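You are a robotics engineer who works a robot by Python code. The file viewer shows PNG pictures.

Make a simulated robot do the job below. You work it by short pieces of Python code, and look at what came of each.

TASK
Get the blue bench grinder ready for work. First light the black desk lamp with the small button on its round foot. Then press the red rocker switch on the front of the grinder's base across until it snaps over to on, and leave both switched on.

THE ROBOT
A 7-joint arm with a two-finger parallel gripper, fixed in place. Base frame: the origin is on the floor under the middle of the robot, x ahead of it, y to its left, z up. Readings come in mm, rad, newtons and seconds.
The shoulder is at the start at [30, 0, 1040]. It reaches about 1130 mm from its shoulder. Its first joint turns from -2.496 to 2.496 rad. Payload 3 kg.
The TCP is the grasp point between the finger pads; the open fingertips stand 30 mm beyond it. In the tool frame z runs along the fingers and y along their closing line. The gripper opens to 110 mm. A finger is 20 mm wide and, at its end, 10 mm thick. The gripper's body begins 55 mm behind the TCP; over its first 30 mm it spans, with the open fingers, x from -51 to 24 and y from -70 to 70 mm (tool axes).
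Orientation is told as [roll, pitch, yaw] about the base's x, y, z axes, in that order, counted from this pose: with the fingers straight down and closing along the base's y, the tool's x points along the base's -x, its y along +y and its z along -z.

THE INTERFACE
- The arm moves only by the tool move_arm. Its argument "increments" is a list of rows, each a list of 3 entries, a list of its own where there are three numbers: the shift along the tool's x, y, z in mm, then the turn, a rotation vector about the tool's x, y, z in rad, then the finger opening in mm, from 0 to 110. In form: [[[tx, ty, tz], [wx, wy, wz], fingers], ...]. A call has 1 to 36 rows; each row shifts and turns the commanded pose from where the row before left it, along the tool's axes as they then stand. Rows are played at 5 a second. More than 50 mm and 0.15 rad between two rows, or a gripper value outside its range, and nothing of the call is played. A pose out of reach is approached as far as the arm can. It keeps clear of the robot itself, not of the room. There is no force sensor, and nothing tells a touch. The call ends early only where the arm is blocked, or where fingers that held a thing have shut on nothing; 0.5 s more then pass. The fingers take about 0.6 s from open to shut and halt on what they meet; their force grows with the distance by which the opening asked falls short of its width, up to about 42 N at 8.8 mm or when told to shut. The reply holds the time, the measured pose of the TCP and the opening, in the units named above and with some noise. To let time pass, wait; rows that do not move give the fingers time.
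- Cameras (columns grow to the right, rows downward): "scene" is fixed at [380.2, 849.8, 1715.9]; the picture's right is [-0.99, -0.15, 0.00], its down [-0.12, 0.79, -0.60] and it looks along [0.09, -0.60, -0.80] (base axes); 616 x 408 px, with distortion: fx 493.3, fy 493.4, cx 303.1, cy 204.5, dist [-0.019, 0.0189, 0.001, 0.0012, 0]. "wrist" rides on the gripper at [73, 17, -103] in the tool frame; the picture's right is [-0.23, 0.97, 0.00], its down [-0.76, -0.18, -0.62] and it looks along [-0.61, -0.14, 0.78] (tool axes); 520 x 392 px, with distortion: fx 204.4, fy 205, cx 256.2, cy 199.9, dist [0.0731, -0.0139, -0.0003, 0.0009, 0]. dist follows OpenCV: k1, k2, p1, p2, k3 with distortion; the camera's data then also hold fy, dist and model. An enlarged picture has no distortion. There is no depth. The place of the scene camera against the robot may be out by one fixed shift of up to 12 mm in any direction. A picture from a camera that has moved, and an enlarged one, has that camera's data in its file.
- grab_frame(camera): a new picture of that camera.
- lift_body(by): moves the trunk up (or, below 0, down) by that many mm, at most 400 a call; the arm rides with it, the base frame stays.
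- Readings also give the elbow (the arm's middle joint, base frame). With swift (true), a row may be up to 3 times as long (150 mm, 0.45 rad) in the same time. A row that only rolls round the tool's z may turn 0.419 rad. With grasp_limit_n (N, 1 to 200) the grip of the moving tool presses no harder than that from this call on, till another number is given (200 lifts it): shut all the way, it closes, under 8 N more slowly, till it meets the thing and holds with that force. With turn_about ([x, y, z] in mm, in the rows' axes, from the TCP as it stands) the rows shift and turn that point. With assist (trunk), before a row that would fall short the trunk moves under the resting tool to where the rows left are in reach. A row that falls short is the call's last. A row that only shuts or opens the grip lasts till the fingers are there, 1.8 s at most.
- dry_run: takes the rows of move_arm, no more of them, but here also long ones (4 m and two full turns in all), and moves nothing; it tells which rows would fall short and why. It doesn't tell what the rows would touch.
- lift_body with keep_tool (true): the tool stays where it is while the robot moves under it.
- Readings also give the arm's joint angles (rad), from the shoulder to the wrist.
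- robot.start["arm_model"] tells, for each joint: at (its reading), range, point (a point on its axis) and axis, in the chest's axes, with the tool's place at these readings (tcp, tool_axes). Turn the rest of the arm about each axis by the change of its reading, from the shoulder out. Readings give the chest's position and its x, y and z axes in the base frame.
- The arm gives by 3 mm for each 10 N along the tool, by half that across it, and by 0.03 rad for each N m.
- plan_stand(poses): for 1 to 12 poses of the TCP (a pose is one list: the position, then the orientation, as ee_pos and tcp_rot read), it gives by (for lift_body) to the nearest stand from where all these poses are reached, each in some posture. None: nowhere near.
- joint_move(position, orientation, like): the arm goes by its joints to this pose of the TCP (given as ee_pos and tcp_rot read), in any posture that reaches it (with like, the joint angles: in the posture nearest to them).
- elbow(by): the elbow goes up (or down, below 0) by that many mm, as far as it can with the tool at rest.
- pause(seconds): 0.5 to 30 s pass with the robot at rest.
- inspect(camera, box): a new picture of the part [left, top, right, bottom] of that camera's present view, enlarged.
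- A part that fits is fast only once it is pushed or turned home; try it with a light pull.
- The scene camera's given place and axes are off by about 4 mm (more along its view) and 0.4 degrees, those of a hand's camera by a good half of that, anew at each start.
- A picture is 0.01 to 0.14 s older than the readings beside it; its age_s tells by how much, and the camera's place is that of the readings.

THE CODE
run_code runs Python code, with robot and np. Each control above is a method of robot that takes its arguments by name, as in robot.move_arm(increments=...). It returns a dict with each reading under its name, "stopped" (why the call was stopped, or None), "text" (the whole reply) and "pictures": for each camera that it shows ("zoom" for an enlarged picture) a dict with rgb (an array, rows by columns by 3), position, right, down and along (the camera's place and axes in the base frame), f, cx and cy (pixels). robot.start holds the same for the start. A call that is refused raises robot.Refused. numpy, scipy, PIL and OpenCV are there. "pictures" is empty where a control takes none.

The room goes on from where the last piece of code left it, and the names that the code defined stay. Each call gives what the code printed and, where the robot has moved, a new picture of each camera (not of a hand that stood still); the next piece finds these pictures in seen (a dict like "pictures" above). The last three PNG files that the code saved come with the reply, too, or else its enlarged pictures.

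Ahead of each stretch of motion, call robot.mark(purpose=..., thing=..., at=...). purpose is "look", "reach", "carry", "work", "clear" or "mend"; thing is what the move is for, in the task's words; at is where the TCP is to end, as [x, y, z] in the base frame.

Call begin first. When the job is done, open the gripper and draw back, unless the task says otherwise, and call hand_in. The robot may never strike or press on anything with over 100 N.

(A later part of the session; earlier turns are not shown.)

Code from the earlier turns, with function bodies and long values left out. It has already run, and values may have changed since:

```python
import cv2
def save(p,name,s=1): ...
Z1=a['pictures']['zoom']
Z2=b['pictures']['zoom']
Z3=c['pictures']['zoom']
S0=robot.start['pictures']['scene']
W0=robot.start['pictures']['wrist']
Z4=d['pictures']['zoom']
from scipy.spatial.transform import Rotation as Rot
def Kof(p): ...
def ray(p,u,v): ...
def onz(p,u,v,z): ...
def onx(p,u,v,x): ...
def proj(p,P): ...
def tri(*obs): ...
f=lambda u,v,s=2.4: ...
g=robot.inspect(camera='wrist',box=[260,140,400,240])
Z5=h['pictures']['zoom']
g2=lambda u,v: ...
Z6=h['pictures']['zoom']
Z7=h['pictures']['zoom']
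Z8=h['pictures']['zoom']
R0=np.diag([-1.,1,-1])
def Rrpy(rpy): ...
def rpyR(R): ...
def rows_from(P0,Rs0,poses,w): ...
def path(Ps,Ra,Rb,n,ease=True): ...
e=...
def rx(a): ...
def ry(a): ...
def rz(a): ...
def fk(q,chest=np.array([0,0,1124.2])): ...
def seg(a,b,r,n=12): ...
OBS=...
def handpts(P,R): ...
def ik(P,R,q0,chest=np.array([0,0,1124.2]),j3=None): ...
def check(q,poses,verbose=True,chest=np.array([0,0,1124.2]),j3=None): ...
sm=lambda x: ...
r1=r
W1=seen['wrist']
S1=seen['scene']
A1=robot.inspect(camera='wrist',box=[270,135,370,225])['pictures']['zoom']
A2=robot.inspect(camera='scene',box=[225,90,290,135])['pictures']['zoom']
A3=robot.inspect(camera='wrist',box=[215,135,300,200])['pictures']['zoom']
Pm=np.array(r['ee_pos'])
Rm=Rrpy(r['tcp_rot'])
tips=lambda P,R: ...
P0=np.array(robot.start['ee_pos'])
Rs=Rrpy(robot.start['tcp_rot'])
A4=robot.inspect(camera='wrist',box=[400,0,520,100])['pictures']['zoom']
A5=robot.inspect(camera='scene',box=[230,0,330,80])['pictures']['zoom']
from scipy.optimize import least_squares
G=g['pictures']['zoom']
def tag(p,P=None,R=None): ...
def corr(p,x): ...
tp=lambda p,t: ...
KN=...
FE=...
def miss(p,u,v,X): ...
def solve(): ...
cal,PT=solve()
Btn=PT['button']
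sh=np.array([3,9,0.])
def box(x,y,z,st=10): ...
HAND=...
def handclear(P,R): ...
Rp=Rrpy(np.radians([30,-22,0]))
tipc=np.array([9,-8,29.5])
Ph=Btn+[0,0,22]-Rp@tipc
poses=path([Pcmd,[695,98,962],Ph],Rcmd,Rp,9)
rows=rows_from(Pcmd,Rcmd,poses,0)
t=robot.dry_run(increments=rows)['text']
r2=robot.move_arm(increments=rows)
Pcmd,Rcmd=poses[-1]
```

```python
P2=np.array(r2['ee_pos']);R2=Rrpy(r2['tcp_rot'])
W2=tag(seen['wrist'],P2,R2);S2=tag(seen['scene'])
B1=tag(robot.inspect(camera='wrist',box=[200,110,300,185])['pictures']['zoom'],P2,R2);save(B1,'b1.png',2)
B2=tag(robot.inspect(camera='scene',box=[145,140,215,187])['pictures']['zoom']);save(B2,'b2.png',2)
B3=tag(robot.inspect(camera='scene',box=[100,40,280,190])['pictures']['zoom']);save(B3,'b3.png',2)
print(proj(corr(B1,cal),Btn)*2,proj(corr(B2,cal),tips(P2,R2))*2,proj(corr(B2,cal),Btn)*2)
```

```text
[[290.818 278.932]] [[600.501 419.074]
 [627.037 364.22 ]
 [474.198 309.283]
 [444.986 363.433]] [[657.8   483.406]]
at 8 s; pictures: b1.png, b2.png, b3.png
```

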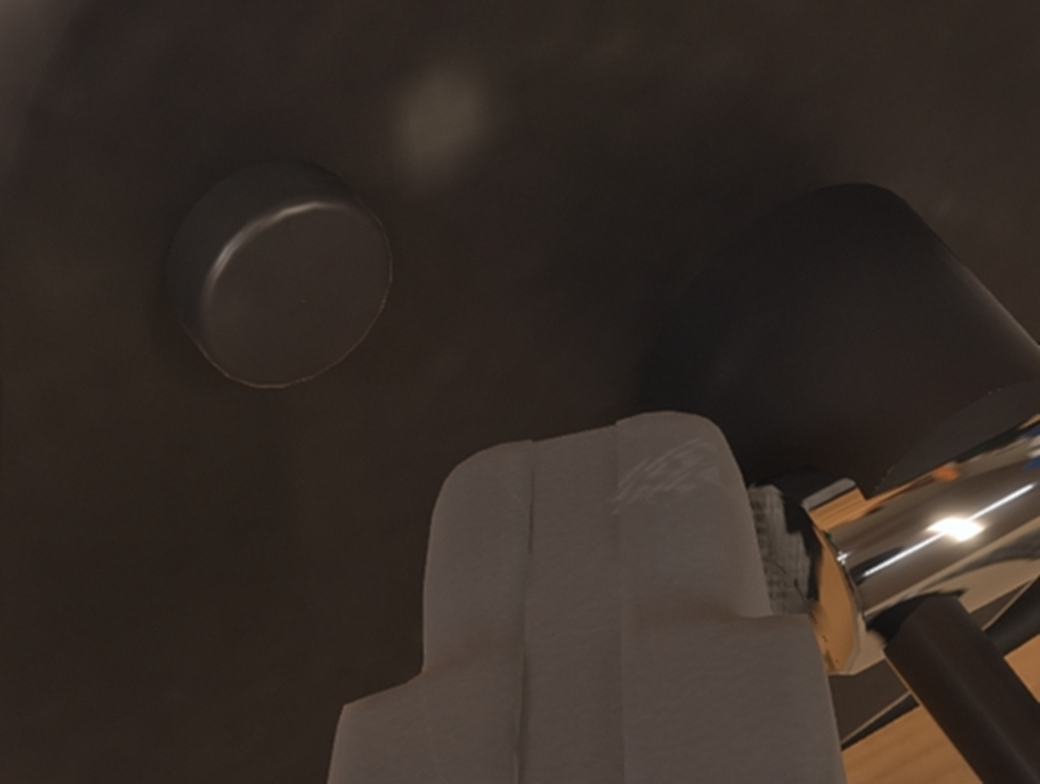

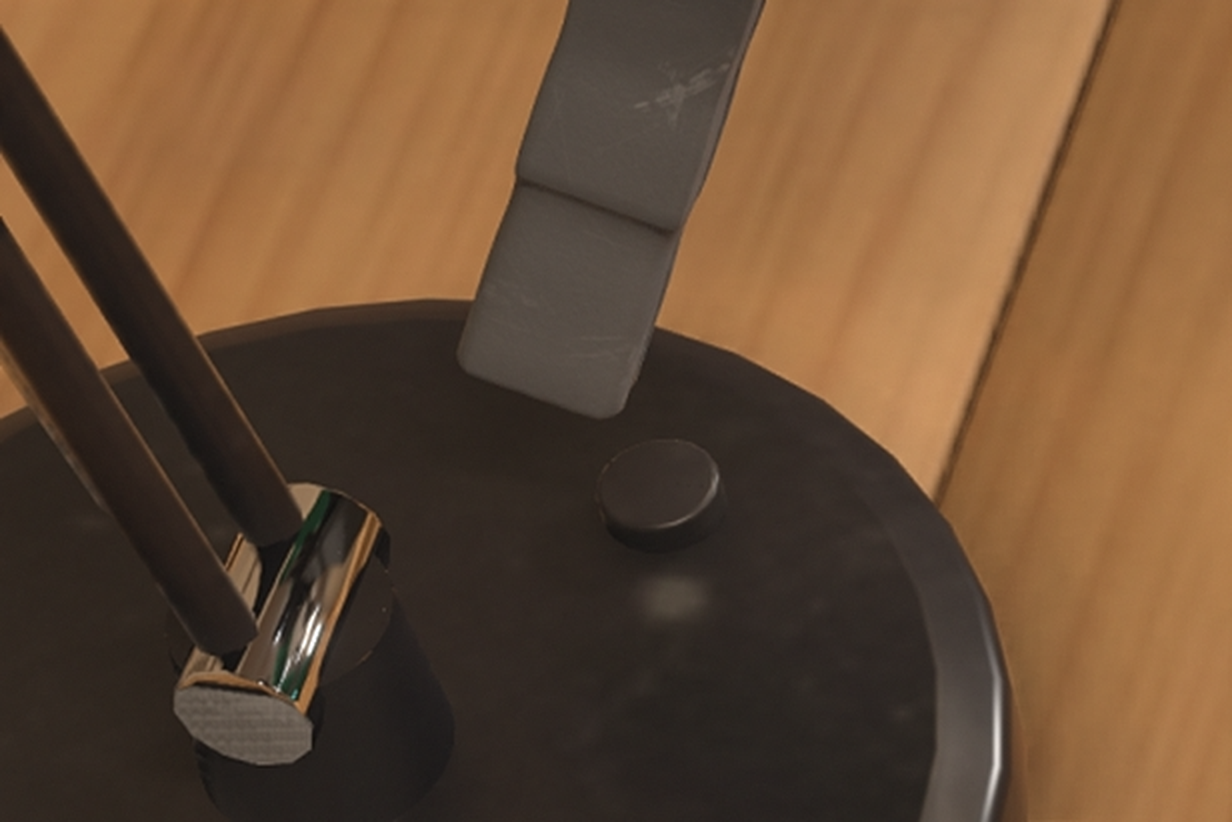

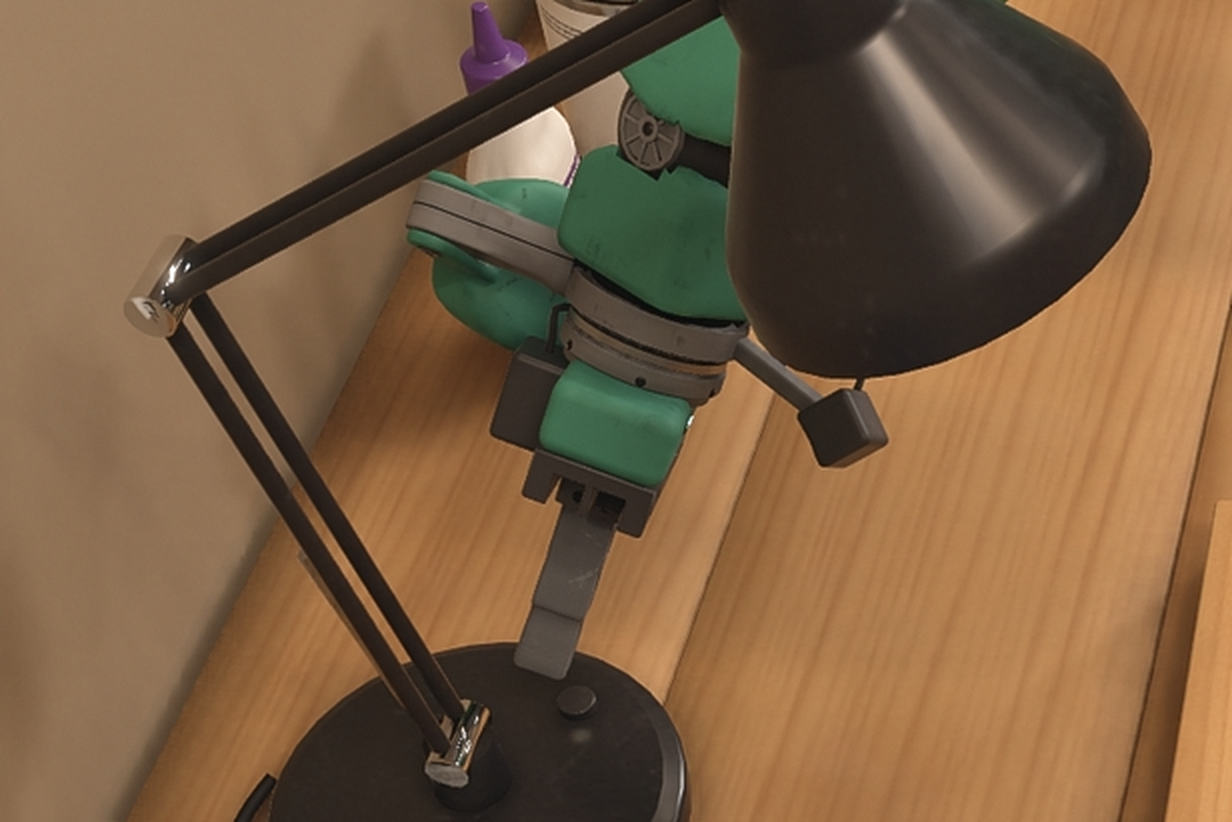

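```python
FE['button'].append((B1,*g2(297,294),.5))
KN+=[(B2,*g2(614,428),P2+R2@[10,10,30],1),(B2,*g2(452,369),P2+R2@[-10,10,30],1)]
cal,PT=solve();Btn=PT['button']
Pt=Btn-Rp@tipc
poses=[(Pt+[0,0,dz],Rp) for dz in(16,8,2,-2,-5,-5)]
robot.mark(purpose='work',thing='button on the foot of the black desk lamp',at=poses[-1][0].tolist())
r3=robot.move_arm(increments=rows_from(Pcmd,Rcmd,poses,0));print(r3['text'])
Pcmd,Rcmd=poses[-1];print(Pcmd)
C1=robot.inspect(camera='wrist',box=[200,110,300,185])['pictures']['zoom']
C2=robot.inspect(camera='scene',box=[145,140,215,187])['pictures']['zoom']
```

```text
cal [ 2.54   4.077 -1.408  0.004 -0.003 -0.001 -3.907 -1.785  1.327  0.001 -0.004  0.   ] cost 8.03194266936037
[0.7 1.  2.  1.1 1.1 1.8 0.5 0.6 1.3 0.3 0.8 0.9 0.1 0.2 0.7 0.3 0.1 0.2 0.1 0.2]
button [763.  164.4 874.4] [0.7 0.5 0.8]
board [377.5  12.2 880.6] [2.3 6.3 5.3]
estop [194.8 -70.5 230. ] [ 3.5 16.3 23.8]
clock: 9.3
ee_pos: [760.8, 156.3, 903.5]
tcp_rot: [0.53, -0.383, -0.001]
width: 0.0
joint angles: [-0.681, 0.435, 0.483, 0.182, 0.522, 0.293, -0.707]
elbow: [491.9, 41.7, 1236.4]
joints allow a turn about the tool's z of: [3.665, -2.269]
trunk travel left (down, up): [-412.0, 78.0]
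chest position: [0.7, 0.9, 1117.2]
chest axes: [[1.0, 0.0, -0.0005], [0.0, 1.0, 0.0], [0.0005, 0.0, 1.0]]
[760.24  156.54  900.172]
at 9 s; pictures: scene, wrist, 035_zoom.png, 036_zoom.png
```

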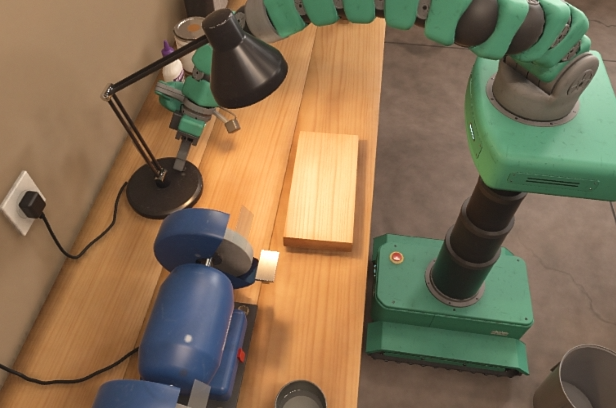

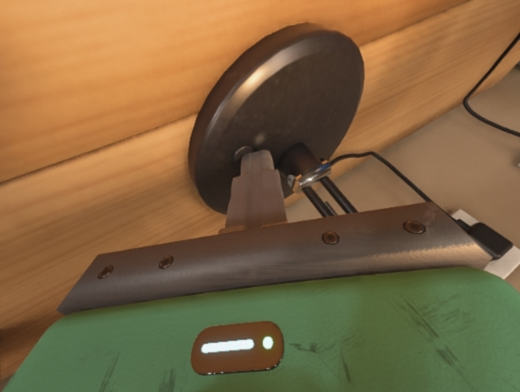

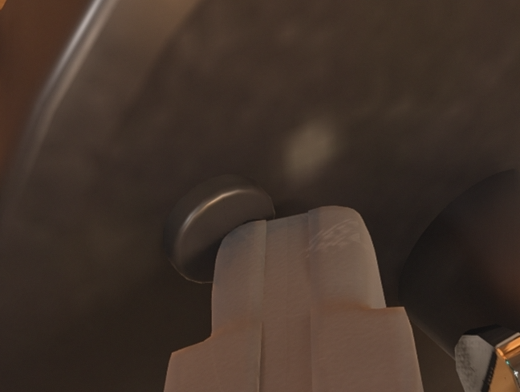

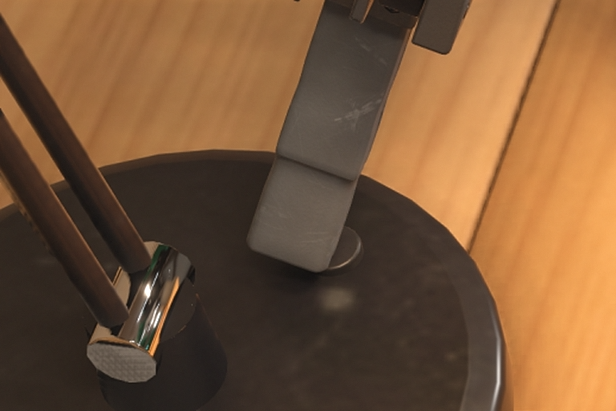

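```python
S3=tag(seen['scene'])
c4=corr(Z4,cal);cS=corr(S0,cal)
print('face foot',onz(c4,*g2(610,0),854),onz(c4,*g2(430,820),854))
print('plate edge',onz(c4,*g2(752,0),852),onz(c4,*g2(580,820),852))
for z in(880,890,900,910):print(z,[onz(c4,*g2(u,v),z).round(1) for u,v in [(490,268),(450,448),(551,273),(510,450),(565,330),(525,508),(617,385),(580,560)]])
D1=tag(robot.inspect(camera='scene',box=[255,355,345,408])['pictures']['zoom']);save(D1,'d1.png',2)
D2=tag(robot.inspect(camera='scene',box=[140,195,300,305])['pictures']['zoom']);save(D2,'d2.png',2)
D3=tag(robot.inspect(camera='scene',box=[120,290,300,408])['pictures']['zoom']);save(D3,'d3.png',2)
D4=tag(robot.inspect(camera='scene',box=[215,335,275,375])['pictures']['zoom'])
```

```text
face foot [542.001 523.257 854.   ] [541.503 596.582 854.   ]
plate edge [529.797 520.673 852.   ] [529.235 594.155 852.   ]
880 [array([542.2, 558. , 880. ]), array([542.1, 573.7, 880. ]), array([536.9, 557.7, 880. ]), array([537. , 573.2, 880. ]), array([534.7, 562.4, 880. ]), array([534.7, 577.8, 880. ]), array([529.3, 566.4, 880. ]), array([529.2, 581.5, 880. ])]
890 [array([540.3, 561.6, 890. ]), array([540.1, 577.1, 890. ]), array([535.1, 561.3, 890. ]), array([535.2, 576.5, 890. ]), array([532.9, 565.9, 890. ]), array([532.9, 581.1, 890. ]), array([527.5, 569.9, 890. ]), array([527.4, 584.7, 890. ])]
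900 [array([538.4, 565.1, 900. ]), array([538.2, 580.4, 900. ]), array([533.2, 564.8, 900. ]), array([533.3, 579.9, 900. ]), array([531. , 569.4, 900. ]), array([531. , 584.4, 900. ]), array([525.8, 573.3, 900. ]), array([525.7, 588. , 900. ])]
910 [array([536.4, 568.7, 910. ]), array([536.3, 583.8, 910. ]), array([531.4, 568.4, 910. ]), array([531.5, 583.3, 910. ]), array([529.2, 572.9, 910. ]), array([529.2, 587.7, 910. ]), array([524. , 576.7, 910. ]), array([523.9, 591.2, 910. ])]
at 9 s; pictures: d1.png, d2.png, d3.png
```

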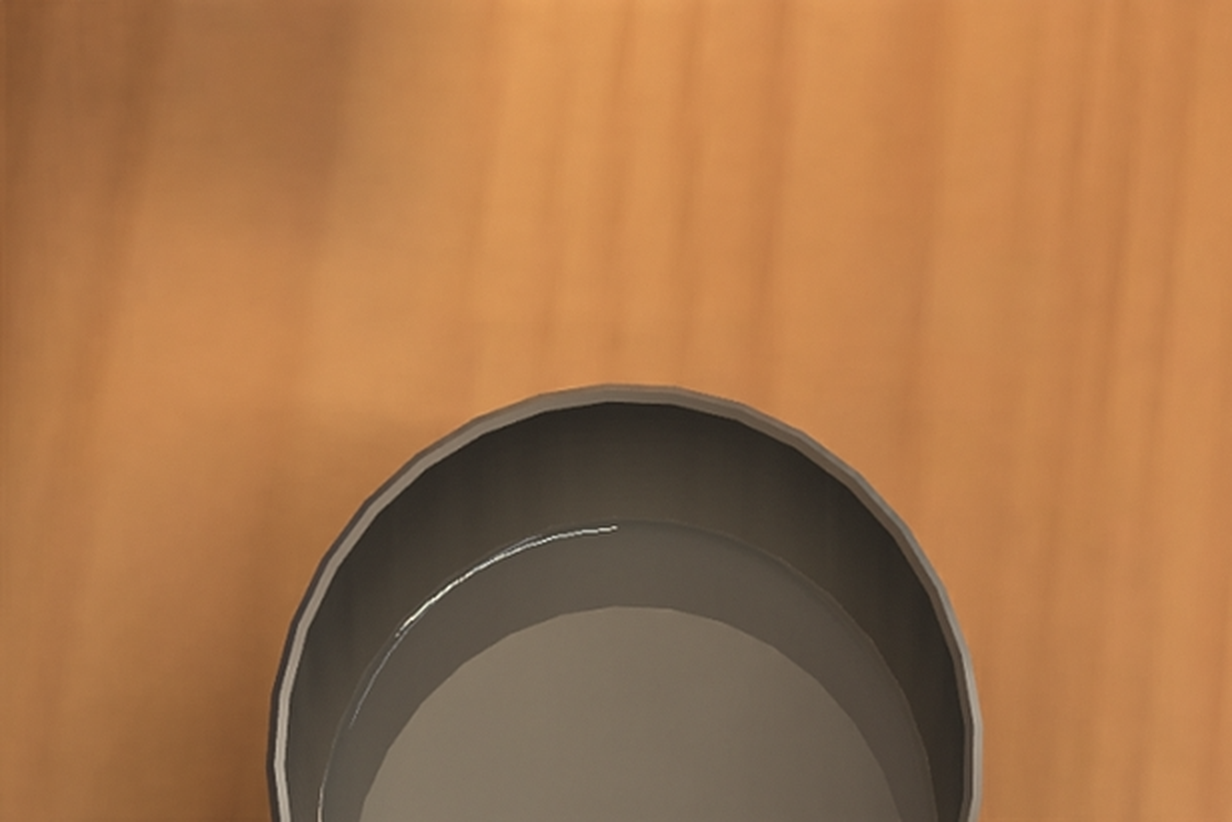

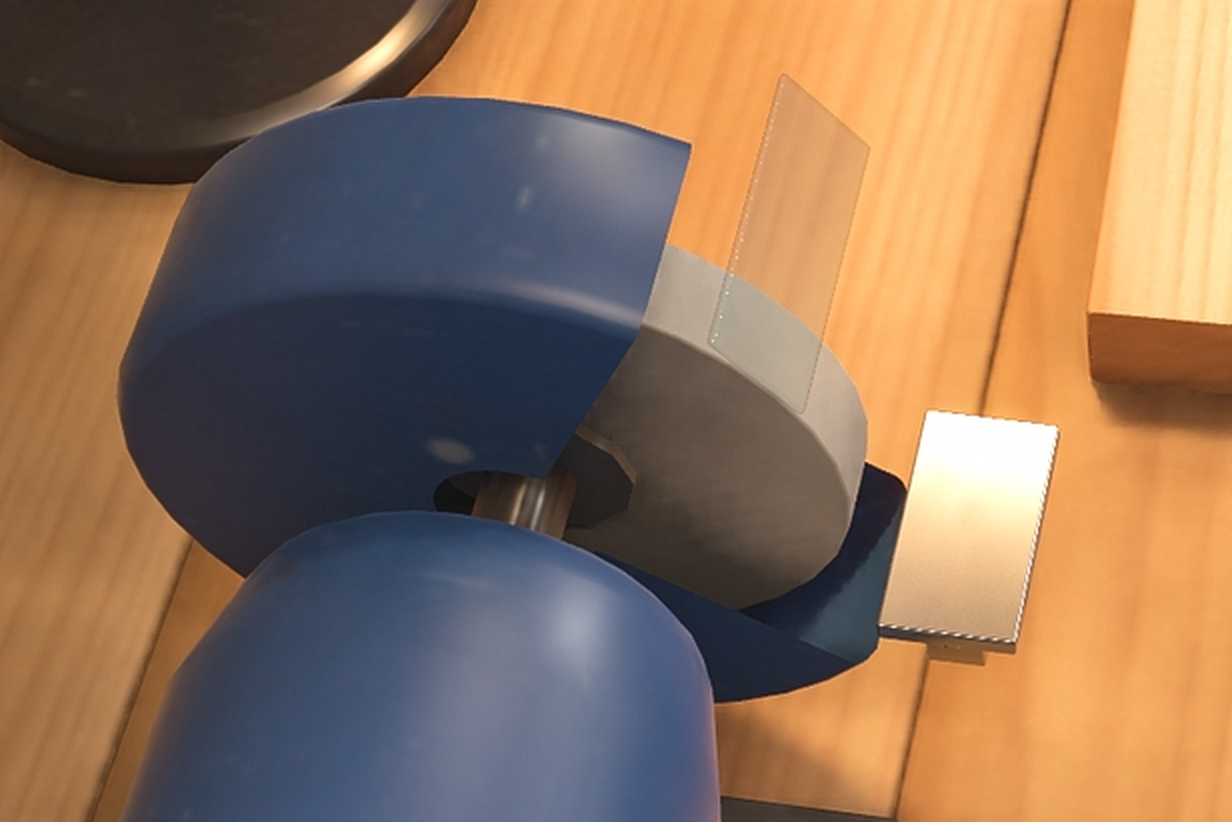

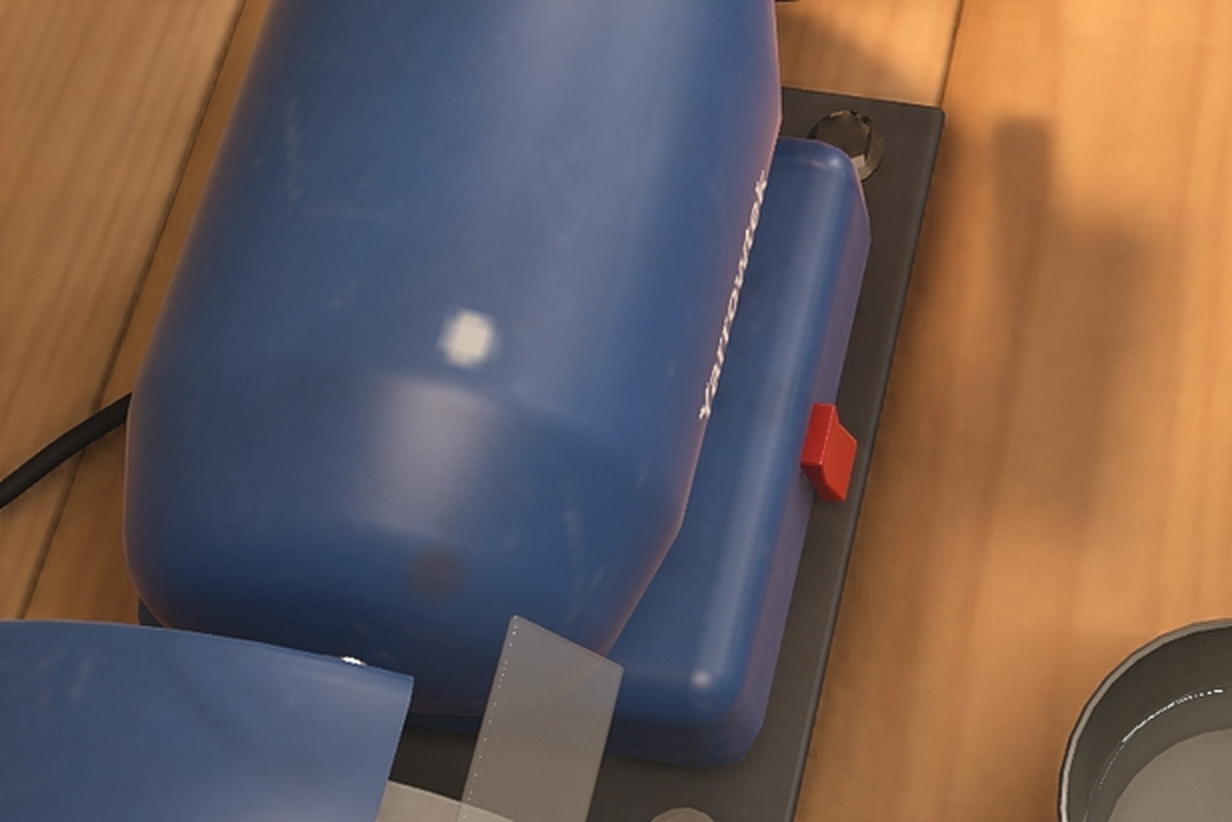

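```python
c2=corr(D2,cal);c3=corr(D3,cal);c1=corr(D1,cal)
pb=onz(corr(A4,cal),*g2(372,596),854);pf=onz(c3,*g2(943,109),854);print('plate',pb,pf)
b1=onz(c3,*g2(848,145),857);b2=onz(c3,*g2(682,848),857);print('bolts',b1,b2,(b1+b2)/2)
xc=(pb[0]+pf[0])/2
print('axle',onx(c2,*g2(525,505),xc),'hub',onx(c2,*g2(515,503),xc))
for z in(940,960,980):print('rest',z,[onz(c2,*g2(u,v),z).round(0) for u,v in[(927,411),(1059,426),(1016,641),(881,624)]])
yc=(b1[1]+b2[1])/2
# mirror symmetry about yc: shield A inner edge with shield B inner edge
def symm(pa,ua,va,pb_,ub,vb):
    o1,r1_=ray(pa,ua,va);o2,r2_=ray(pb_,ub,vb);o2=o2.copy();o2[1]=2*yc-o2[1];r2_=r2_*[1,-1,1]
    t=np.linalg.lstsq(np.c_[r1_,-r2_],o2-o1,rcond=None)[0];return (o1+t[0]*r1_).round(1),(o2+t[1]*r2_).round(1)
print('shield top',symm(c2,*g2(711,343),c3,*g2(513,616)),'low',symm(c2,*g2(803,413),c3,*g2(623,667)))
print('guard lip',symm(c2,*g2(641,328),c3,*g2(412,677)))
for z in(905,920,935):print('pot',z,[onz(c1,*g2(u,v),z).round(0) for u,v in[(268,750),(982,750),(630,384)]])
print('pot bottom',onz(c1,*g2(640,605),851))
def intool(p,P,R):
    q=corr(p,cal);q['position']=R.T@(q['position']-P)
    for k in('right','down','along'):q[k]=R.T@q[k]
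    return q
t8=intool(Z8,P0,Rs);t3=intool(B3,P2,R2)
print('bracket tip',tri((t8,*g2(434,465)),(t3,*g2(410,203))),'bolt',tri((t8,*g2(515,410)),(t3,*g2(445,178))))
print(t8['position'],t3['position'])
# visual hull of the blob
m8=np.zeros((822,1232),np.uint8);cv2.fillPoly(m8,[np.array([(432,370),(465,240),(520,195),(630,158),(700,175),(760,220),(780,275),(745,370),(720,430),(600,480),(460,420)])],1)
m3=np.zeros((822,1232),np.uint8);cv2.fillPoly(m3,[np.array([(432,250),(440,190),(490,178),(560,182),(640,220),(640,330),(515,352),(470,330),(436,298)])],1)
X=box((-130,40),(-160,60),(-190,-40),4)
def ins(p,m):
    uv=(proj(p,X)*2).astype(int);ok=(uv[:,0]>=0)&(uv[:,0]<1232)&(uv[:,1]>=0)&(uv[:,1]<822);o=np.zeros(len(X),bool);o[ok]=m[uv[ok,1],uv[ok,0]]>0;return o
H=X[ins(t8,m8)&ins(t3,m3)];print(len(H),H.min(0),H.max(0))
```

```text
plate [701.574 463.393 854.   ] [530.387 461.517 854.   ]
bolts [553.617 477.172 857.   ] [553.75  662.712 857.   ] [553.683 569.942 857.   ]
axle [615.981 442.274 958.216] hub [615.981 446.428 966.199]
rest 940 [array([530., 392., 940.]), array([497., 392., 940.]), array([497., 452., 940.]), array([530., 452., 940.])]
rest 960 [array([526., 404., 960.]), array([494., 404., 960.]), array([494., 462., 960.]), array([526., 462., 960.])]
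rest 980 [array([523., 416., 980.]), array([491., 416., 980.]), array([491., 473., 980.]), array([522., 473., 980.])]
shield top (array([ 551.5,  463.9, 1076.6]), array([ 551.5,  463.9, 1076.6])) low (array([ 534.4,  464.1, 1053.4]), array([ 534. ,  464.1, 1053.3]))
guard lip (array([ 570.6,  453.9, 1062.8]), array([ 571. ,  453.9, 1062.9]))
pot 905 [array([461., 651., 905.]), array([380., 639., 905.]), array([426., 604., 905.])]
pot 920 [array([459., 655., 920.]), array([380., 643., 920.]), array([425., 608., 920.])]
pot 935 [array([458., 658., 935.]), array([380., 647., 935.]), array([424., 613., 935.])]
pot bottom [423.499 613.721 851.   ]
bracket tip (array([ -97.393,    3.058, -129.416]), [0.0, 0.0]) bolt (array([ -86.956,   -4.128, -142.374]), [2.1, 2.1])
[-252.898  232.377 -657.939] [  57.049 1039.976 -402.21 ]
3860 [ -89.524 -100.    -153.514] [-12.619   8.    -64.324]
at 9 s; pictures: none, as the robot has not moved
```

```python
def sbox(X,lo,hi):
    lo=np.array(lo,float);hi=np.array(hi,float);d=np.abs(X-(lo+hi)/2)-(hi-lo)/2
    return np.linalg.norm(np.maximum(d,0),axis=1)+np.minimum(d.max(1),0)
def scyl(rad,ax,r,a,b):
    d=np.stack([rad-r,np.abs(ax-(a+b)/2)-(b-a)/2],1);return np.linalg.norm(np.maximum(d,0),axis=1)+np.minimum(d.max(1),0)
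POT=[420,648,42,930]
def sdf(X):
    rg=np.hypot(X[:,0]-616,X[:,2]-968)
    return {'bench':X[:,2]-848,'base':sbox(X,[541,485,848],[690,655,914]),'motor':scyl(rg,X[:,1],68,478,662),
     'wheels':np.minimum(scyl(rg,X[:,1],104,412,455),scyl(rg,X[:,1],104,685,728)),
     'rests':np.minimum(sbox(X,[493,404,890],[527,464,965]),sbox(X,[493,676,890],[527,736,965])),
     'shields':np.minimum(sbox(X,[532,404,1050],[553,465,1080]),sbox(X,[532,675,1050],[553,736,1080])),
     'pot':scyl(np.hypot(X[:,0]-POT[0],X[:,1]-POT[1]),X[:,2],POT[2],848,POT[3]),'board':sbox(X,[362,8,848],[516,319,881]),
     'shade':np.min([np.linalg.norm(X-o,axis=1)-ro for o,ro in OBS['shade']],0)}
from scipy.spatial import ConvexHull
def cyl(r,z0,z1):return np.array([[r*np.cos(a),r*np.sin(a),z] for a in np.linspace(0,6.283,20) for z in np.linspace(z0,z1,7)])
CL=np.r_[box((-24,24),(-72,72),(-108,-55),12),box((-51,-24),(-28,28),(-105,-60),12),cyl(43,-135,-105),cyl(54,-230,-135),H[ConvexHull(H).vertices],H[::25],box((-99,-40),(-14,18),(-145,-115),14),box((62,97),(3,36),(-130,-95),12),box((-11,11),(-18,18),(-55,-30),12)]
def clr(P,R):return {k:int(v.min()) for k,v in sdf(P+CL@R.T).items()}
Rk=np.array([536,570,872.])
def lead(R):
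    c=np.array([[x,y,30] for x in(-10,10) for y in(-10,10)],float);s=(c@R.T)[:,0];w=np.exp((s-s.max())/1.5);return (w@c)/w.sum()
res=[]
for ro in range(-10,41,5):
  for pi in range(-60,-19,5):
    for ya in range(-40,41,5):
      for sp in (0,):
        R=Rrpy(np.radians([ro,pi,ya]));P=Rk-R@lead(R)
        c=clr(P,R);c2_=clr(P+[-25,0,5],R);m=min(min(c.values()),min(c2_.values()))
        res.append((m,ro,pi,ya,int(np.degrees(Rot.from_matrix(Rp.T@R).magnitude())),round(tips(P,R)[:,2].min()),lead(R).round(0).tolist(),c))
res.sort(key=lambda a:-a[0])
for a_ in res[:25]:print(a_)
```

```text
(9, 0, -25, -10, 35, 864, [-10.0, 8.0, 30.0], {'bench': 69, 'base': 30, 'motor': 9, 'wheels': 12, 'rests': 9, 'shields': 43, 'pot': 10, 'board': 173, 'shade': 258})
(8, 0, -25, -15, 38, 864, [-10.0, 9.0, 30.0], {'bench': 69, 'base': 29, 'motor': 8, 'wheels': 14, 'rests': 10, 'shields': 44, 'pot': 10, 'board': 175, 'shade': 260})
(7, 0, -25, -5, 32, 864, [-10.0, 5.0, 30.0], {'bench': 69, 'base': 31, 'motor': 7, 'wheels': 11, 'rests': 9, 'shields': 40, 'pot': 10, 'board': 174, 'shade': 257})
(7, 5, -25, -30, 46, 862, [-10.0, 10.0, 30.0], {'bench': 67, 'base': 28, 'motor': 7, 'wheels': 24, 'rests': 12, 'shields': 50, 'pot': 9, 'board': 173, 'shade': 261})
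(7, 10, -25, -35, 46, 860, [-10.0, 10.0, 30.0], {'bench': 64, 'base': 29, 'motor': 7, 'wheels': 27, 'rests': 8, 'shields': 49, 'pot': 7, 'board': 166, 'shade': 258})
(6, 0, -25, -20, 42, 864, [-10.0, 10.0, 30.0], {'bench': 69, 'base': 28, 'motor': 6, 'wheels': 20, 'rests': 12, 'shields': 47, 'pot': 10, 'board': 178, 'shade': 263})
(5, -5, -25, -15, 43, 864, [-10.0, 10.0, 30.0], {'bench': 68, 'base': 27, 'motor': 5, 'wheels': 23, 'rests': 19, 'shields': 51, 'pot': 7, 'board': 188, 'shade': 267})
(5, 0, -25, -25, 46, 864, [-10.0, 10.0, 30.0], {'bench': 69, 'base': 26, 'motor': 5, 'wheels': 26, 'rests': 15, 'shields': 51, 'pot': 10, 'board': 181, 'shade': 266})
(4, -5, -25, -10, 40, 863, [-10.0, 9.0, 30.0], {'bench': 68, 'base': 28, 'motor': 7, 'wheels': 21, 'rests': 20, 'shields': 48, 'pot': 7, 'board': 185, 'shade': 266})
(4, -5, -25, -5, 37, 863, [-10.0, 7.0, 30.0], {'bench': 68, 'base': 29, 'motor': 9, 'wheels': 19, 'rests': 20, 'shields': 48, 'pot': 7, 'board': 185, 'shade': 264})
(4, 15, -25, -40, 48, 859, [-10.0, 10.0, 30.0], {'bench': 61, 'base': 31, 'motor': 9, 'wheels': 32, 'rests': 12, 'shields': 49, 'pot': 4, 'board': 160, 'shade': 258})
(3, -5, -25, -20, 46, 864, [-10.0, 10.0, 30.0], {'bench': 68, 'base': 25, 'motor': 3, 'wheels': 26, 'rests': 12, 'shields': 50, 'pot': 7, 'board': 191, 'shade': 270})
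(3, -5, -25, 0, 35, 863, [-10.0, 2.0, 30.0], {'bench': 68, 'base': 30, 'motor': 5, 'wheels': 21, 'rests': 21, 'shields': 51, 'pot': 8, 'board': 187, 'shade': 264})
(3, 0, -30, -5, 33, 862, [-10.0, 5.0, 30.0], {'bench': 65, 'base': 34, 'motor': 17, 'wheels': 14, 'rests': 8, 'shields': 48, 'pot': 5, 'board': 174, 'shade': 262})
(3, 5, -25, -25, 41, 862, [-10.0, 10.0, 30.0], {'bench': 67, 'base': 29, 'motor': 9, 'wheels': 18, 'rests': 3, 'shields': 44, 'pot': 9, 'board': 169, 'shade': 257})
(3, 10, -25, -40, 51, 860, [-10.0, 10.0, 30.0], {'bench': 64, 'base': 28, 'motor': 3, 'wheels': 32, 'rests': 17, 'shields': 56, 'pot': 7, 'board': 171, 'shade': 263})
(3, 15, -25, -35, 43, 859, [-10.0, 10.0, 30.0], {'bench': 61, 'base': 32, 'motor': 13, 'wheels': 23, 'rests': 3, 'shields': 46, 'pot': 4, 'board': 155, 'shade': 253})
(3, 15, -20, -40, 47, 860, [-10.0, 10.0, 30.0], {'bench': 64, 'base': 29, 'motor': 3, 'wheels': 23, 'rests': 4, 'shields': 37, 'pot': 17, 'board': 156, 'shade': 248})
(2, -10, -25, -15, 48, 864, [-10.0, 10.0, 30.0], {'bench': 67, 'base': 25, 'motor': 2, 'wheels': 19, 'rests': 8, 'shields': 44, 'pot': 4, 'board': 200, 'shade': 272})
(2, 0, -30, 0, 31, 862, [-10.0, -0.0, 30.0], {'bench': 65, 'base': 35, 'motor': 12, 'wheels': 15, 'rests': 9, 'shields': 48, 'pot': 2, 'board': 176, 'shade': 263})
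(2, 0, -25, -30, 50, 864, [-10.0, 10.0, 30.0], {'bench': 69, 'base': 25, 'motor': 2, 'wheels': 25, 'rests': 11, 'shields': 51, 'pot': 10, 'board': 185, 'shade': 269})
(2, 5, -25, -35, 50, 862, [-10.0, 10.0, 30.0], {'bench': 67, 'base': 27, 'motor': 2, 'wheels': 28, 'rests': 17, 'shields': 55, 'pot': 9, 'board': 178, 'shade': 265})
(2, 10, -25, -30, 42, 860, [-10.0, 10.0, 30.0], {'bench': 64, 'base': 30, 'motor': 12, 'wheels': 19, 'rests': 2, 'shields': 43, 'pot': 7, 'board': 162, 'shade': 254})
(2, 25, -25, -40, 42, 856, [-10.0, 10.0, 30.0], {'bench': 48, 'base': 36, 'motor': 22, 'wheels': 25, 'rests': 4, 'shields': 45, 'pot': 2, 'board': 140, 'shade': 246})
(2, 35, -35, -35, 35, 852, [-10.0, 9.0, 30.0], {'bench': 23, 'base': 45, 'motor': 44, 'wheels': 23, 'rests': 2, 'shields': 59, 'pot': 4, 'board': 125, 'shade': 250})
at 9 s; pictures: none, as the robot has not moved
```

```python
def Rtas(t,az,sp):return rz(np.radians(az))@ry(-np.radians(t))@rz(np.radians(sp))@R0
res=[]
for t in range(25,76,5):
  for az in range(-20,51,5):
    for sp in range(-180,180,10):
        R=Rtas(t,az,sp);P=Rk-R@lead(R)
        c=clr(P,R);m=min(c.values())
        if m<10:continue
        m=min(m,min(clr(P+[-20,0,5],R).values()))
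        res.append((m,t,az,sp,int(np.degrees(Rot.from_matrix(Rp.T@R).magnitude())),round(tips(P,R)[:,2].min()),lead(R).round(0).tolist(),c))
res.sort(key=lambda a:-a[0])
seen_sp=set()
for a_ in res:
    if a_[3] not in seen_sp:seen_sp.add(a_[3]);print(a_)
```

```text
(17, 40, 10, -80, 71, 857, [-10.0, 10.0, 30.0], {'bench': 33, 'base': 37, 'motor': 17, 'wheels': 41, 'rests': 35, 'shields': 75, 'pot': 21, 'board': 158, 'shade': 253})
(16, 40, 10, -90, 81, 859, [-8.0, 10.0, 30.0], {'bench': 28, 'base': 37, 'motor': 16, 'wheels': 48, 'rests': 35, 'shields': 90, 'pot': 22, 'board': 163, 'shade': 257})
(16, 50, 35, 50, 86, 858, [6.0, -10.0, 30.0], {'bench': 21, 'base': 35, 'motor': 16, 'wheels': 27, 'rests': 23, 'shields': 69, 'pot': 22, 'board': 112, 'shade': 233})
(16, 50, 35, 60, 96, 858, [9.0, -10.0, 30.0], {'bench': 18, 'base': 36, 'motor': 16, 'wheels': 39, 'rests': 24, 'shields': 68, 'pot': 20, 'board': 110, 'shade': 235})
(15, 40, 10, -100, 90, 859, [-3.0, 10.0, 30.0], {'bench': 23, 'base': 37, 'motor': 17, 'wheels': 51, 'rests': 40, 'shields': 82, 'pot': 15, 'board': 159, 'shade': 262})
(15, 40, 15, -110, 95, 858, [1.0, 10.0, 30.0], {'bench': 20, 'base': 36, 'motor': 16, 'wheels': 51, 'rests': 36, 'shields': 71, 'pot': 15, 'board': 148, 'shade': 262})
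(15, 50, 30, 70, 102, 857, [10.0, -10.0, 30.0], {'bench': 15, 'base': 38, 'motor': 21, 'wheels': 51, 'rests': 24, 'shields': 74, 'pot': 16, 'board': 115, 'shade': 250})
(13, 40, 20, -120, 100, 856, [4.0, 10.0, 30.0], {'bench': 18, 'base': 36, 'motor': 13, 'wheels': 45, 'rests': 28, 'shields': 65, 'pot': 15, 'board': 139, 'shade': 254})
(13, 50, 30, 80, 112, 857, [10.0, -10.0, 30.0], {'bench': 14, 'base': 39, 'motor': 23, 'wheels': 37, 'rests': 13, 'shields': 79, 'pot': 21, 'board': 113, 'shade': 250})
(12, 30, 20, 140, 160, 858, [10.0, -9.0, 30.0], {'bench': 58, 'base': 32, 'motor': 12, 'wheels': 15, 'rests': 13, 'shields': 23, 'pot': 15, 'board': 163, 'shade': 232})
(12, 50, 25, 90, 119, 857, [10.0, -10.0, 30.0], {'bench': 15, 'base': 41, 'motor': 29, 'wheels': 35, 'rests': 14, 'shields': 84, 'pot': 16, 'board': 122, 'shade': 264})
(11, 35, 10, -70, 63, 857, [-10.0, 10.0, 30.0], {'bench': 42, 'base': 34, 'motor': 11, 'wheels': 33, 'rests': 24, 'shields': 50, 'pot': 19, 'board': 151, 'shade': 245})
(10, 30, 15, 130, 146, 858, [10.0, -10.0, 30.0], {'bench': 55, 'base': 32, 'motor': 13, 'wheels': 10, 'rests': 14, 'shields': 31, 'pot': 13, 'board': 170, 'shade': 235})
(10, 35, 0, -60, 64, 856, [-10.0, 10.0, 30.0], {'bench': 43, 'base': 35, 'motor': 11, 'wheels': 49, 'rests': 34, 'shields': 57, 'pot': 10, 'board': 160, 'shade': 259})
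(10, 45, 35, -130, 96, 859, [-4.0, 10.0, 30.0], {'bench': 11, 'base': 32, 'motor': 10, 'wheels': 29, 'rests': 14, 'shields': 63, 'pot': 27, 'board': 116, 'shade': 225})
(6, 35, 15, 120, 137, 856, [10.0, -10.0, 30.0], {'bench': 43, 'base': 35, 'motor': 16, 'wheels': 15, 'rests': 11, 'shields': 48, 'pot': 11, 'board': 168, 'shade': 243})
(5, 35, 15, 110, 127, 857, [10.0, -10.0, 30.0], {'bench': 42, 'base': 34, 'motor': 11, 'wheels': 19, 'rests': 10, 'shields': 60, 'pot': 11, 'board': 160, 'shade': 248})
(4, 50, 20, 100, 125, 854, [10.0, -10.0, 30.0], {'bench': 12, 'base': 43, 'motor': 34, 'wheels': 35, 'rests': 15, 'shields': 84, 'pot': 11, 'board': 132, 'shade': 264})
at 9 s; pictures: none, as the robot has not moved
```

```python
res=[]
for t in range(38,50,2):
  for az in range(4,26,2):
    for sp in range(-105,-65,5):
        R=Rtas(t,az,sp);P=Rk-R@lead(R);c=clr(P,R)
        res.append((min(min(c.values()),min(clr(P+[-20,0,5],R).values())),t,az,sp,lead(R).round(0).tolist(),c))
res.sort(key=lambda a:-a[0])
for a_ in res[:6]:print(a_)
Rr=Rtas(42,12,-85);Pk=Rk-Rr@lead(Rr);print(Pk,rpyR(Rr),clr(Pk,Rr))
Pa=np.array([715,112,958.])
posesA=[(Pcmd+[0,0,7],Rp),(Pcmd+[-2,-2,22],Rp),(Pcmd+[-12,-12,40],Rp),(Pcmd+[-31,-31,53],Rp),(Pa,Rp)]
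Ph2=Pk+[-50,-12,38]
N=28
ps=path([Pa,[600,55,968],[460,95,975],[385,250,985],[405,430,965],Ph2],Rp,Rr,N)
from scipy.spatial.transform import RotationSpline
Rmid=Rrpy(np.radians([12,-3,-32]))
rs=RotationSpline([0,14,N],Rot.from_matrix([Rp,Rmid,Rr]))
posesB=[(P,rs(i+1).as_matrix()) for i,(P,_) in enumerate(ps)]
rows=rows_from(Pcmd,Rcmd,posesA+posesB,0)
print(max(np.linalg.norm(r[0]) for r in rows),max(np.linalg.norm(r[1]) for r in rows))
print(robot.dry_run(increments=rows)['text'])
for P,R in posesA+posesB:print(P.round(0),np.degrees(rpyR(R)).round(0),clr(P,R),min(handclear(P,R).values()))
for j3 in(0.5,0.2,-0.1):check(r3['joint angles'],posesA+posesB,False,chest=np.array([0,0,1117.]),j3=j3)
```

```text
(20, 42, 10, -85, [-9.0, 10.0, 30.0], {'bench': 25, 'base': 39, 'motor': 20, 'wheels': 47, 'rests': 36, 'shields': 87, 'pot': 24, 'board': 159, 'shade': 258})
(20, 42, 12, -85, [-9.0, 10.0, 30.0], {'bench': 25, 'base': 39, 'motor': 20, 'wheels': 44, 'rests': 33, 'shields': 85, 'pot': 24, 'board': 155, 'shade': 254})
(20, 42, 14, -85, [-10.0, 10.0, 30.0], {'bench': 25, 'base': 38, 'motor': 20, 'wheels': 40, 'rests': 31, 'shields': 82, 'pot': 24, 'board': 151, 'shade': 251})
(20, 44, 10, -85, [-9.0, 10.0, 30.0], {'bench': 20, 'base': 40, 'motor': 24, 'wheels': 51, 'rests': 37, 'shields': 92, 'pot': 20, 'board': 157, 'shade': 261})
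(20, 44, 12, -85, [-9.0, 10.0, 30.0], {'bench': 20, 'base': 40, 'motor': 23, 'wheels': 47, 'rests': 34, 'shields': 90, 'pot': 20, 'board': 154, 'shade': 258})
(20, 44, 14, -85, [-10.0, 10.0, 30.0], {'bench': 20, 'base': 40, 'motor': 23, 'wheels': 43, 'rests': 31, 'shields': 87, 'pot': 20, 'board': 150, 'shade': 254})
[506.744 572.537 887.077] [ 0.731 -0.058 -1.296] {'bench': 25, 'base': 39, 'motor': 20, 'wheels': 44, 'rests': 33, 'shields': 85, 'pot': 24, 'board': 155, 'shade': 254}
30.826000308249142 0.07058953449080256
would fall short: row 33 (row 33: joint 3, 7 at its end (1 is at the shoulder); short by 10.0 mm and 0.07 rad; another posture of the arm reaches the last pose; with assist the robot looks for a place from which the rows are in reach)
[760. 157. 907.] [ 30. -22.   0.] {'bench': 60, 'base': 300, 'motor': 287, 'wheels': 220, 'rests': 278, 'shields': 272, 'pot': 499, 'board': 140, 'shade': 108} 14
[758. 155. 922.] [ 30. -22.   0.] {'bench': 75, 'base': 305, 'motor': 289, 'wheels': 222, 'rests': 279, 'shields': 269, 'pot': 501, 'board': 146, 'shade': 102} 19
[748. 145. 940.] [ 30. -22.   0.] {'bench': 93, 'base': 319, 'motor': 299, 'wheels': 232, 'rests': 283, 'shields': 268, 'pot': 507, 'board': 149, 'shade': 99} 39
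[729. 126. 953.] [ 30. -22.   0.] {'bench': 106, 'base': 342, 'motor': 317, 'wheels': 251, 'rests': 290, 'shields': 274, 'pot': 516, 'board': 146, 'shade': 102} 68
[715. 112. 958.] [ 30. -22.   0.] {'bench': 111, 'base': 356, 'motor': 331, 'wheels': 265, 'rests': 296, 'shields': 280, 'pot': 523, 'board': 141, 'shade': 101} 88
[706. 106. 959.] [ 29. -20.  -2.] {'bench': 115, 'base': 359, 'motor': 333, 'wheels': 267, 'rests': 297, 'shields': 280, 'pot': 523, 'board': 141, 'shade': 98} 98
[687.  93. 961.] [ 28. -18.  -4.] {'bench': 119, 'base': 369, 'motor': 342, 'wheels': 276, 'rests': 299, 'shields': 283, 'pot': 526, 'board': 139, 'shade': 94} 119
[661.  78. 963.] [ 26. -17.  -6.] {'bench': 125, 'base': 381, 'motor': 355, 'wheels': 289, 'rests': 304, 'shields': 289, 'pot': 530, 'board': 139, 'shade': 92} 143
[635.  65. 966.] [ 24. -15.  -8.] {'bench': 131, 'base': 391, 'motor': 364, 'wheels': 298, 'rests': 307, 'shields': 294, 'pot': 532, 'board': 128, 'shade': 92} 157
[607.  56. 968.] [ 23. -13. -10.] {'bench': 136, 'base': 396, 'motor': 370, 'wheels': 303, 'rests': 308, 'shields': 296, 'pot': 531, 'board': 118, 'shade': 93} 169
[578.  53. 969.] [ 21. -11. -13.] {'bench': 140, 'base': 397, 'motor': 371, 'wheels': 304, 'rests': 306, 'shields': 296, 'pot': 525, 'board': 114, 'shade': 91} 178
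[548.  55. 971.] [ 19.  -9. -15.] {'bench': 142, 'base': 393, 'motor': 368, 'wheels': 299, 'rests': 300, 'shields': 291, 'pot': 515, 'board': 110, 'shade': 89} 184
[518.  63. 972.] [ 17.  -8. -17.] {'bench': 145, 'base': 386, 'motor': 361, 'wheels': 291, 'rests': 291, 'shields': 283, 'pot': 502, 'board': 112, 'shade': 84} 189
[490.  75. 973.] [ 16.  -6. -19.] {'bench': 147, 'base': 376, 'motor': 352, 'wheels': 280, 'rests': 278, 'shields': 272, 'pot': 485, 'board': 114, 'shade': 81} 191
[464.  92. 975.] [ 14.  -5. -22.] {'bench': 150, 'base': 364, 'motor': 340, 'wheels': 267, 'rests': 263, 'shields': 260, 'pot': 466, 'board': 117, 'shade': 79} 193
[442. 112. 977.] [ 13.  -4. -24.] {'bench': 152, 'base': 350, 'motor': 326, 'wheels': 251, 'rests': 247, 'shields': 245, 'pot': 445, 'board': 119, 'shade': 77} 195
[424. 136. 979.] [ 12.  -4. -27.] {'bench': 155, 'base': 334, 'motor': 310, 'wheels': 234, 'rests': 229, 'shields': 229, 'pot': 421, 'board': 122, 'shade': 78} 196
[409. 162. 981.] [ 12.  -3. -29.] {'bench': 158, 'base': 317, 'motor': 292, 'wheels': 216, 'rests': 211, 'shields': 212, 'pot': 397, 'board': 125, 'shade': 80} 199
[398. 190. 983.] [ 12.  -3. -32.] {'bench': 160, 'base': 299, 'motor': 273, 'wheels': 198, 'rests': 192, 'shields': 193, 'pot': 371, 'board': 127, 'shade': 72} 203
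[390. 220. 984.] [ 12.  -3. -35.] {'bench': 161, 'base': 281, 'motor': 253, 'wheels': 179, 'rests': 175, 'shields': 173, 'pot': 345, 'board': 128, 'shade': 68} 206
[385. 250. 985.] [ 13.  -3. -38.] {'bench': 161, 'base': 264, 'motor': 234, 'wheels': 160, 'rests': 158, 'shields': 154, 'pot': 319, 'board': 128, 'shade': 67} 208
[383. 280. 985.] [ 15.  -4. -40.] {'bench': 160, 'base': 247, 'motor': 214, 'wheels': 142, 'rests': 143, 'shields': 136, 'pot': 293, 'board': 127, 'shade': 71} 213
[383. 310. 983.] [ 17.  -4. -43.] {'bench': 157, 'base': 231, 'motor': 196, 'wheels': 125, 'rests': 129, 'shields': 120, 'pot': 268, 'board': 124, 'shade': 79} 221
[385. 339. 980.] [ 19.  -4. -46.] {'bench': 154, 'base': 215, 'motor': 177, 'wheels': 110, 'rests': 117, 'shields': 106, 'pot': 244, 'board': 121, 'shade': 90} 231
[390. 369. 977.] [ 21.  -5. -49.] {'bench': 149, 'base': 200, 'motor': 159, 'wheels': 98, 'rests': 107, 'shields': 96, 'pot': 220, 'board': 120, 'shade': 104} 243
[396. 397. 972.] [ 24.  -5. -52.] {'bench': 143, 'base': 186, 'motor': 143, 'wheels': 90, 'rests': 98, 'shields': 90, 'pot': 197, 'board': 116, 'shade': 119} 256
[404. 425. 966.] [ 26.  -5. -56.] {'bench': 133, 'base': 170, 'motor': 127, 'wheels': 84, 'rests': 90, 'shields': 85, 'pot': 174, 'board': 107, 'shade': 137} 271
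[413. 453. 959.] [ 29.  -5. -59.] {'bench': 122, 'base': 152, 'motor': 114, 'wheels': 77, 'rests': 81, 'shields': 80, 'pot': 152, 'board': 99, 'shade': 155} 288
[422. 480. 952.] [ 32.  -5. -62.] {'bench': 110, 'base': 137, 'motor': 104, 'wheels': 73, 'rests': 71, 'shields': 76, 'pot': 126, 'board': 101, 'shade': 175} 306
[433. 506. 943.] [ 35.  -5. -65.] {'bench': 97, 'base': 125, 'motor': 95, 'wheels': 75, 'rests': 69, 'shields': 78, 'pot': 100, 'board': 111, 'shade': 196} 325
[444. 532. 935.] [ 37.  -5. -68.] {'bench': 83, 'base': 112, 'motor': 85, 'wheels': 73, 'rests': 62, 'shields': 88, 'pot': 73, 'board': 128, 'shade': 218} 345
[453. 551. 928.] [ 40.  -4. -71.] {'bench': 71, 'base': 103, 'motor': 79, 'wheels': 78, 'rests': 64, 'shields': 98, 'pot': 53, 'board': 144, 'shade': 237} 363
[457. 561. 925.] [ 42.  -3. -74.] {'bench': 63, 'base': 99, 'motor': 77, 'wheels': 83, 'rests': 67, 'shields': 104, 'pot': 43, 'board': 154, 'shade': 249} 375
j3 0.5 min {'shade': 60, 'rods': 17, 'wheelA': 86, 'wheelB': 99, 'rest': 47} err 0.384 q [-1.67  0.34  0.5   0.31 -1.78  0.23  3.  ]
j3 0.2 min {'shade': 77, 'rods': 17, 'wheelA': 86, 'wheelB': 99, 'rest': 47} err 0.6 q [-1.32  0.35  0.2   0.36 -1.62  0.21  3.  ]
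j3 -0.1 min {'shade': 78, 'rods': 17, 'wheelA': 86, 'wheelB': 99, 'rest': 47} err 0.602 q [-1.03  0.35 -0.1   0.37 -1.27  0.18  3.  ]
at 9 s; pictures: scene, wrist
```

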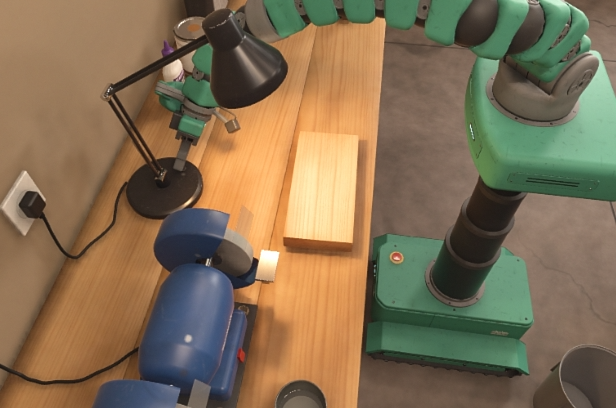

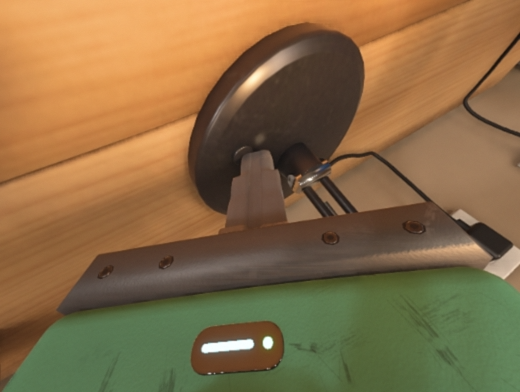

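```python
res=[]
for t in range(42,58,2):
  for az in range(20,44,2):
    for sp in range(30,90,5):
        R=Rtas(t,az,sp);P=Rk-R@lead(R);c=clr(P,R)
        res.append((min(min(c.values()),min(clr(P+[-20,0,5],R).values())),t,az,sp,lead(R).round(0).tolist(),c))
res.sort(key=lambda a:-a[0])
for a_ in res[:6]:print(a_)
def plan(t,az,sp,mid,off=(-50,-12,38),N=26,k=13):
    Rr=Rtas(t,az,sp);Pk=Rk-Rr@lead(Rr);Ph2=Pk+off
    ps=path([Pa,[600,55,968],[460,95,975],[385,250,985],[405,430,965],Ph2],Rp,Rr,N)
    rs=RotationSpline([0,k,N],Rot.from_matrix([Rp,Rrpy(np.radians(mid)),Rr]))
    B=[(P,rs(i+1).as_matrix()) for i,(P,_) in enumerate(ps)]
    C=[(Pk+[-25,0,8],Rr),(Pk,Rr),(Pk+[10,0,0],Rr)]
    tx=robot.dry_run(increments=rows_from(Pcmd,Rcmd,posesA+B+C,0))['text']
    cs=[clr(*p) for p in B+C[:2]]
    print((t,az,sp),mid,{k:min(c[k] for c in cs) for k in cs[0]},tx[:170])
    return B,C
for o in [(42,12,-85),(42,18,-85),(42,24,-85),(40,14,-78),(42,20,-78)]:plan(*o,[12,-3,-32])
plan(*res[0][1:4],[12,-3,20]);plan(*res[0][1:4],[12,-3,35]);
```

```text
(18, 52, 36, 50, [7.0, -10.0, 30.0], {'bench': 18, 'base': 36, 'motor': 18, 'wheels': 26, 'rests': 21, 'shields': 69, 'pot': 23, 'board': 109, 'shade': 234})
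(17, 48, 32, 50, [3.0, -10.0, 30.0], {'bench': 24, 'base': 36, 'motor': 17, 'wheels': 29, 'rests': 26, 'shields': 69, 'pot': 21, 'board': 117, 'shade': 237})
(17, 50, 32, 50, [4.0, -10.0, 30.0], {'bench': 20, 'base': 37, 'motor': 20, 'wheels': 30, 'rests': 24, 'shields': 69, 'pot': 20, 'board': 115, 'shade': 241})
(17, 50, 34, 50, [5.0, -10.0, 30.0], {'bench': 21, 'base': 36, 'motor': 17, 'wheels': 28, 'rests': 24, 'shields': 69, 'pot': 21, 'board': 113, 'shade': 236})
(17, 50, 34, 55, [8.0, -10.0, 30.0], {'bench': 20, 'base': 36, 'motor': 17, 'wheels': 34, 'rests': 31, 'shields': 69, 'pot': 19, 'board': 114, 'shade': 237})
(17, 50, 34, 65, [10.0, -10.0, 30.0], {'bench': 17, 'base': 36, 'motor': 17, 'wheels': 45, 'rests': 21, 'shields': 69, 'pot': 20, 'board': 109, 'shade': 239})
(42, 12, -85) [12, -3, -32] {'bench': 25, 'base': 39, 'motor': 20, 'wheels': 44, 'rests': 33, 'shields': 76, 'pot': 21, 'board': 99, 'shade': 67} would fall short: row 31, 32 (row 31: joint 3, 7 at its end (1 is at the shoulder); short by 10.0 mm and 0.07 rad; another posture of the arm reaches the last pose; with 
(42, 18, -85) [12, -3, -32] {'bench': 25, 'base': 38, 'motor': 19, 'wheels': 32, 'rests': 26, 'shields': 76, 'pot': 23, 'board': 95, 'shade': 67} every row is in reach
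(42, 24, -85) [12, -3, -32] {'bench': 25, 'base': 36, 'motor': 18, 'wheels': 20, 'rests': 17, 'shields': 67, 'pot': 23, 'board': 91, 'shade': 66} every row is in reach
(40, 14, -78) [12, -3, -32] {'bench': 33, 'base': 37, 'motor': 18, 'wheels': 33, 'rests': 30, 'shields': 67, 'pot': 19, 'board': 100, 'shade': 66} every row is in reach
(42, 20, -78) [12, -3, -32] {'bench': 28, 'base': 38, 'motor': 21, 'wheels': 24, 'rests': 23, 'shields': 64, 'pot': 15, 'board': 95, 'shade': 66} every row is in reach
(52, 36, 50) [12, -3, 20] {'bench': 18, 'base': 36, 'motor': 18, 'wheels': 26, 'rests': 21, 'shields': 47, 'pot': 22, 'board': 109, 'shade': 28} every row is in reach
(52, 36, 50) [12, -3, 35] {'bench': 18, 'base': 36, 'motor': 18, 'wheels': 26, 'rests': 21, 'shields': 46, 'pot': 22, 'board': 108, 'shade': 24} every row is in reach
at 9 s; pictures: scene, wrist
```

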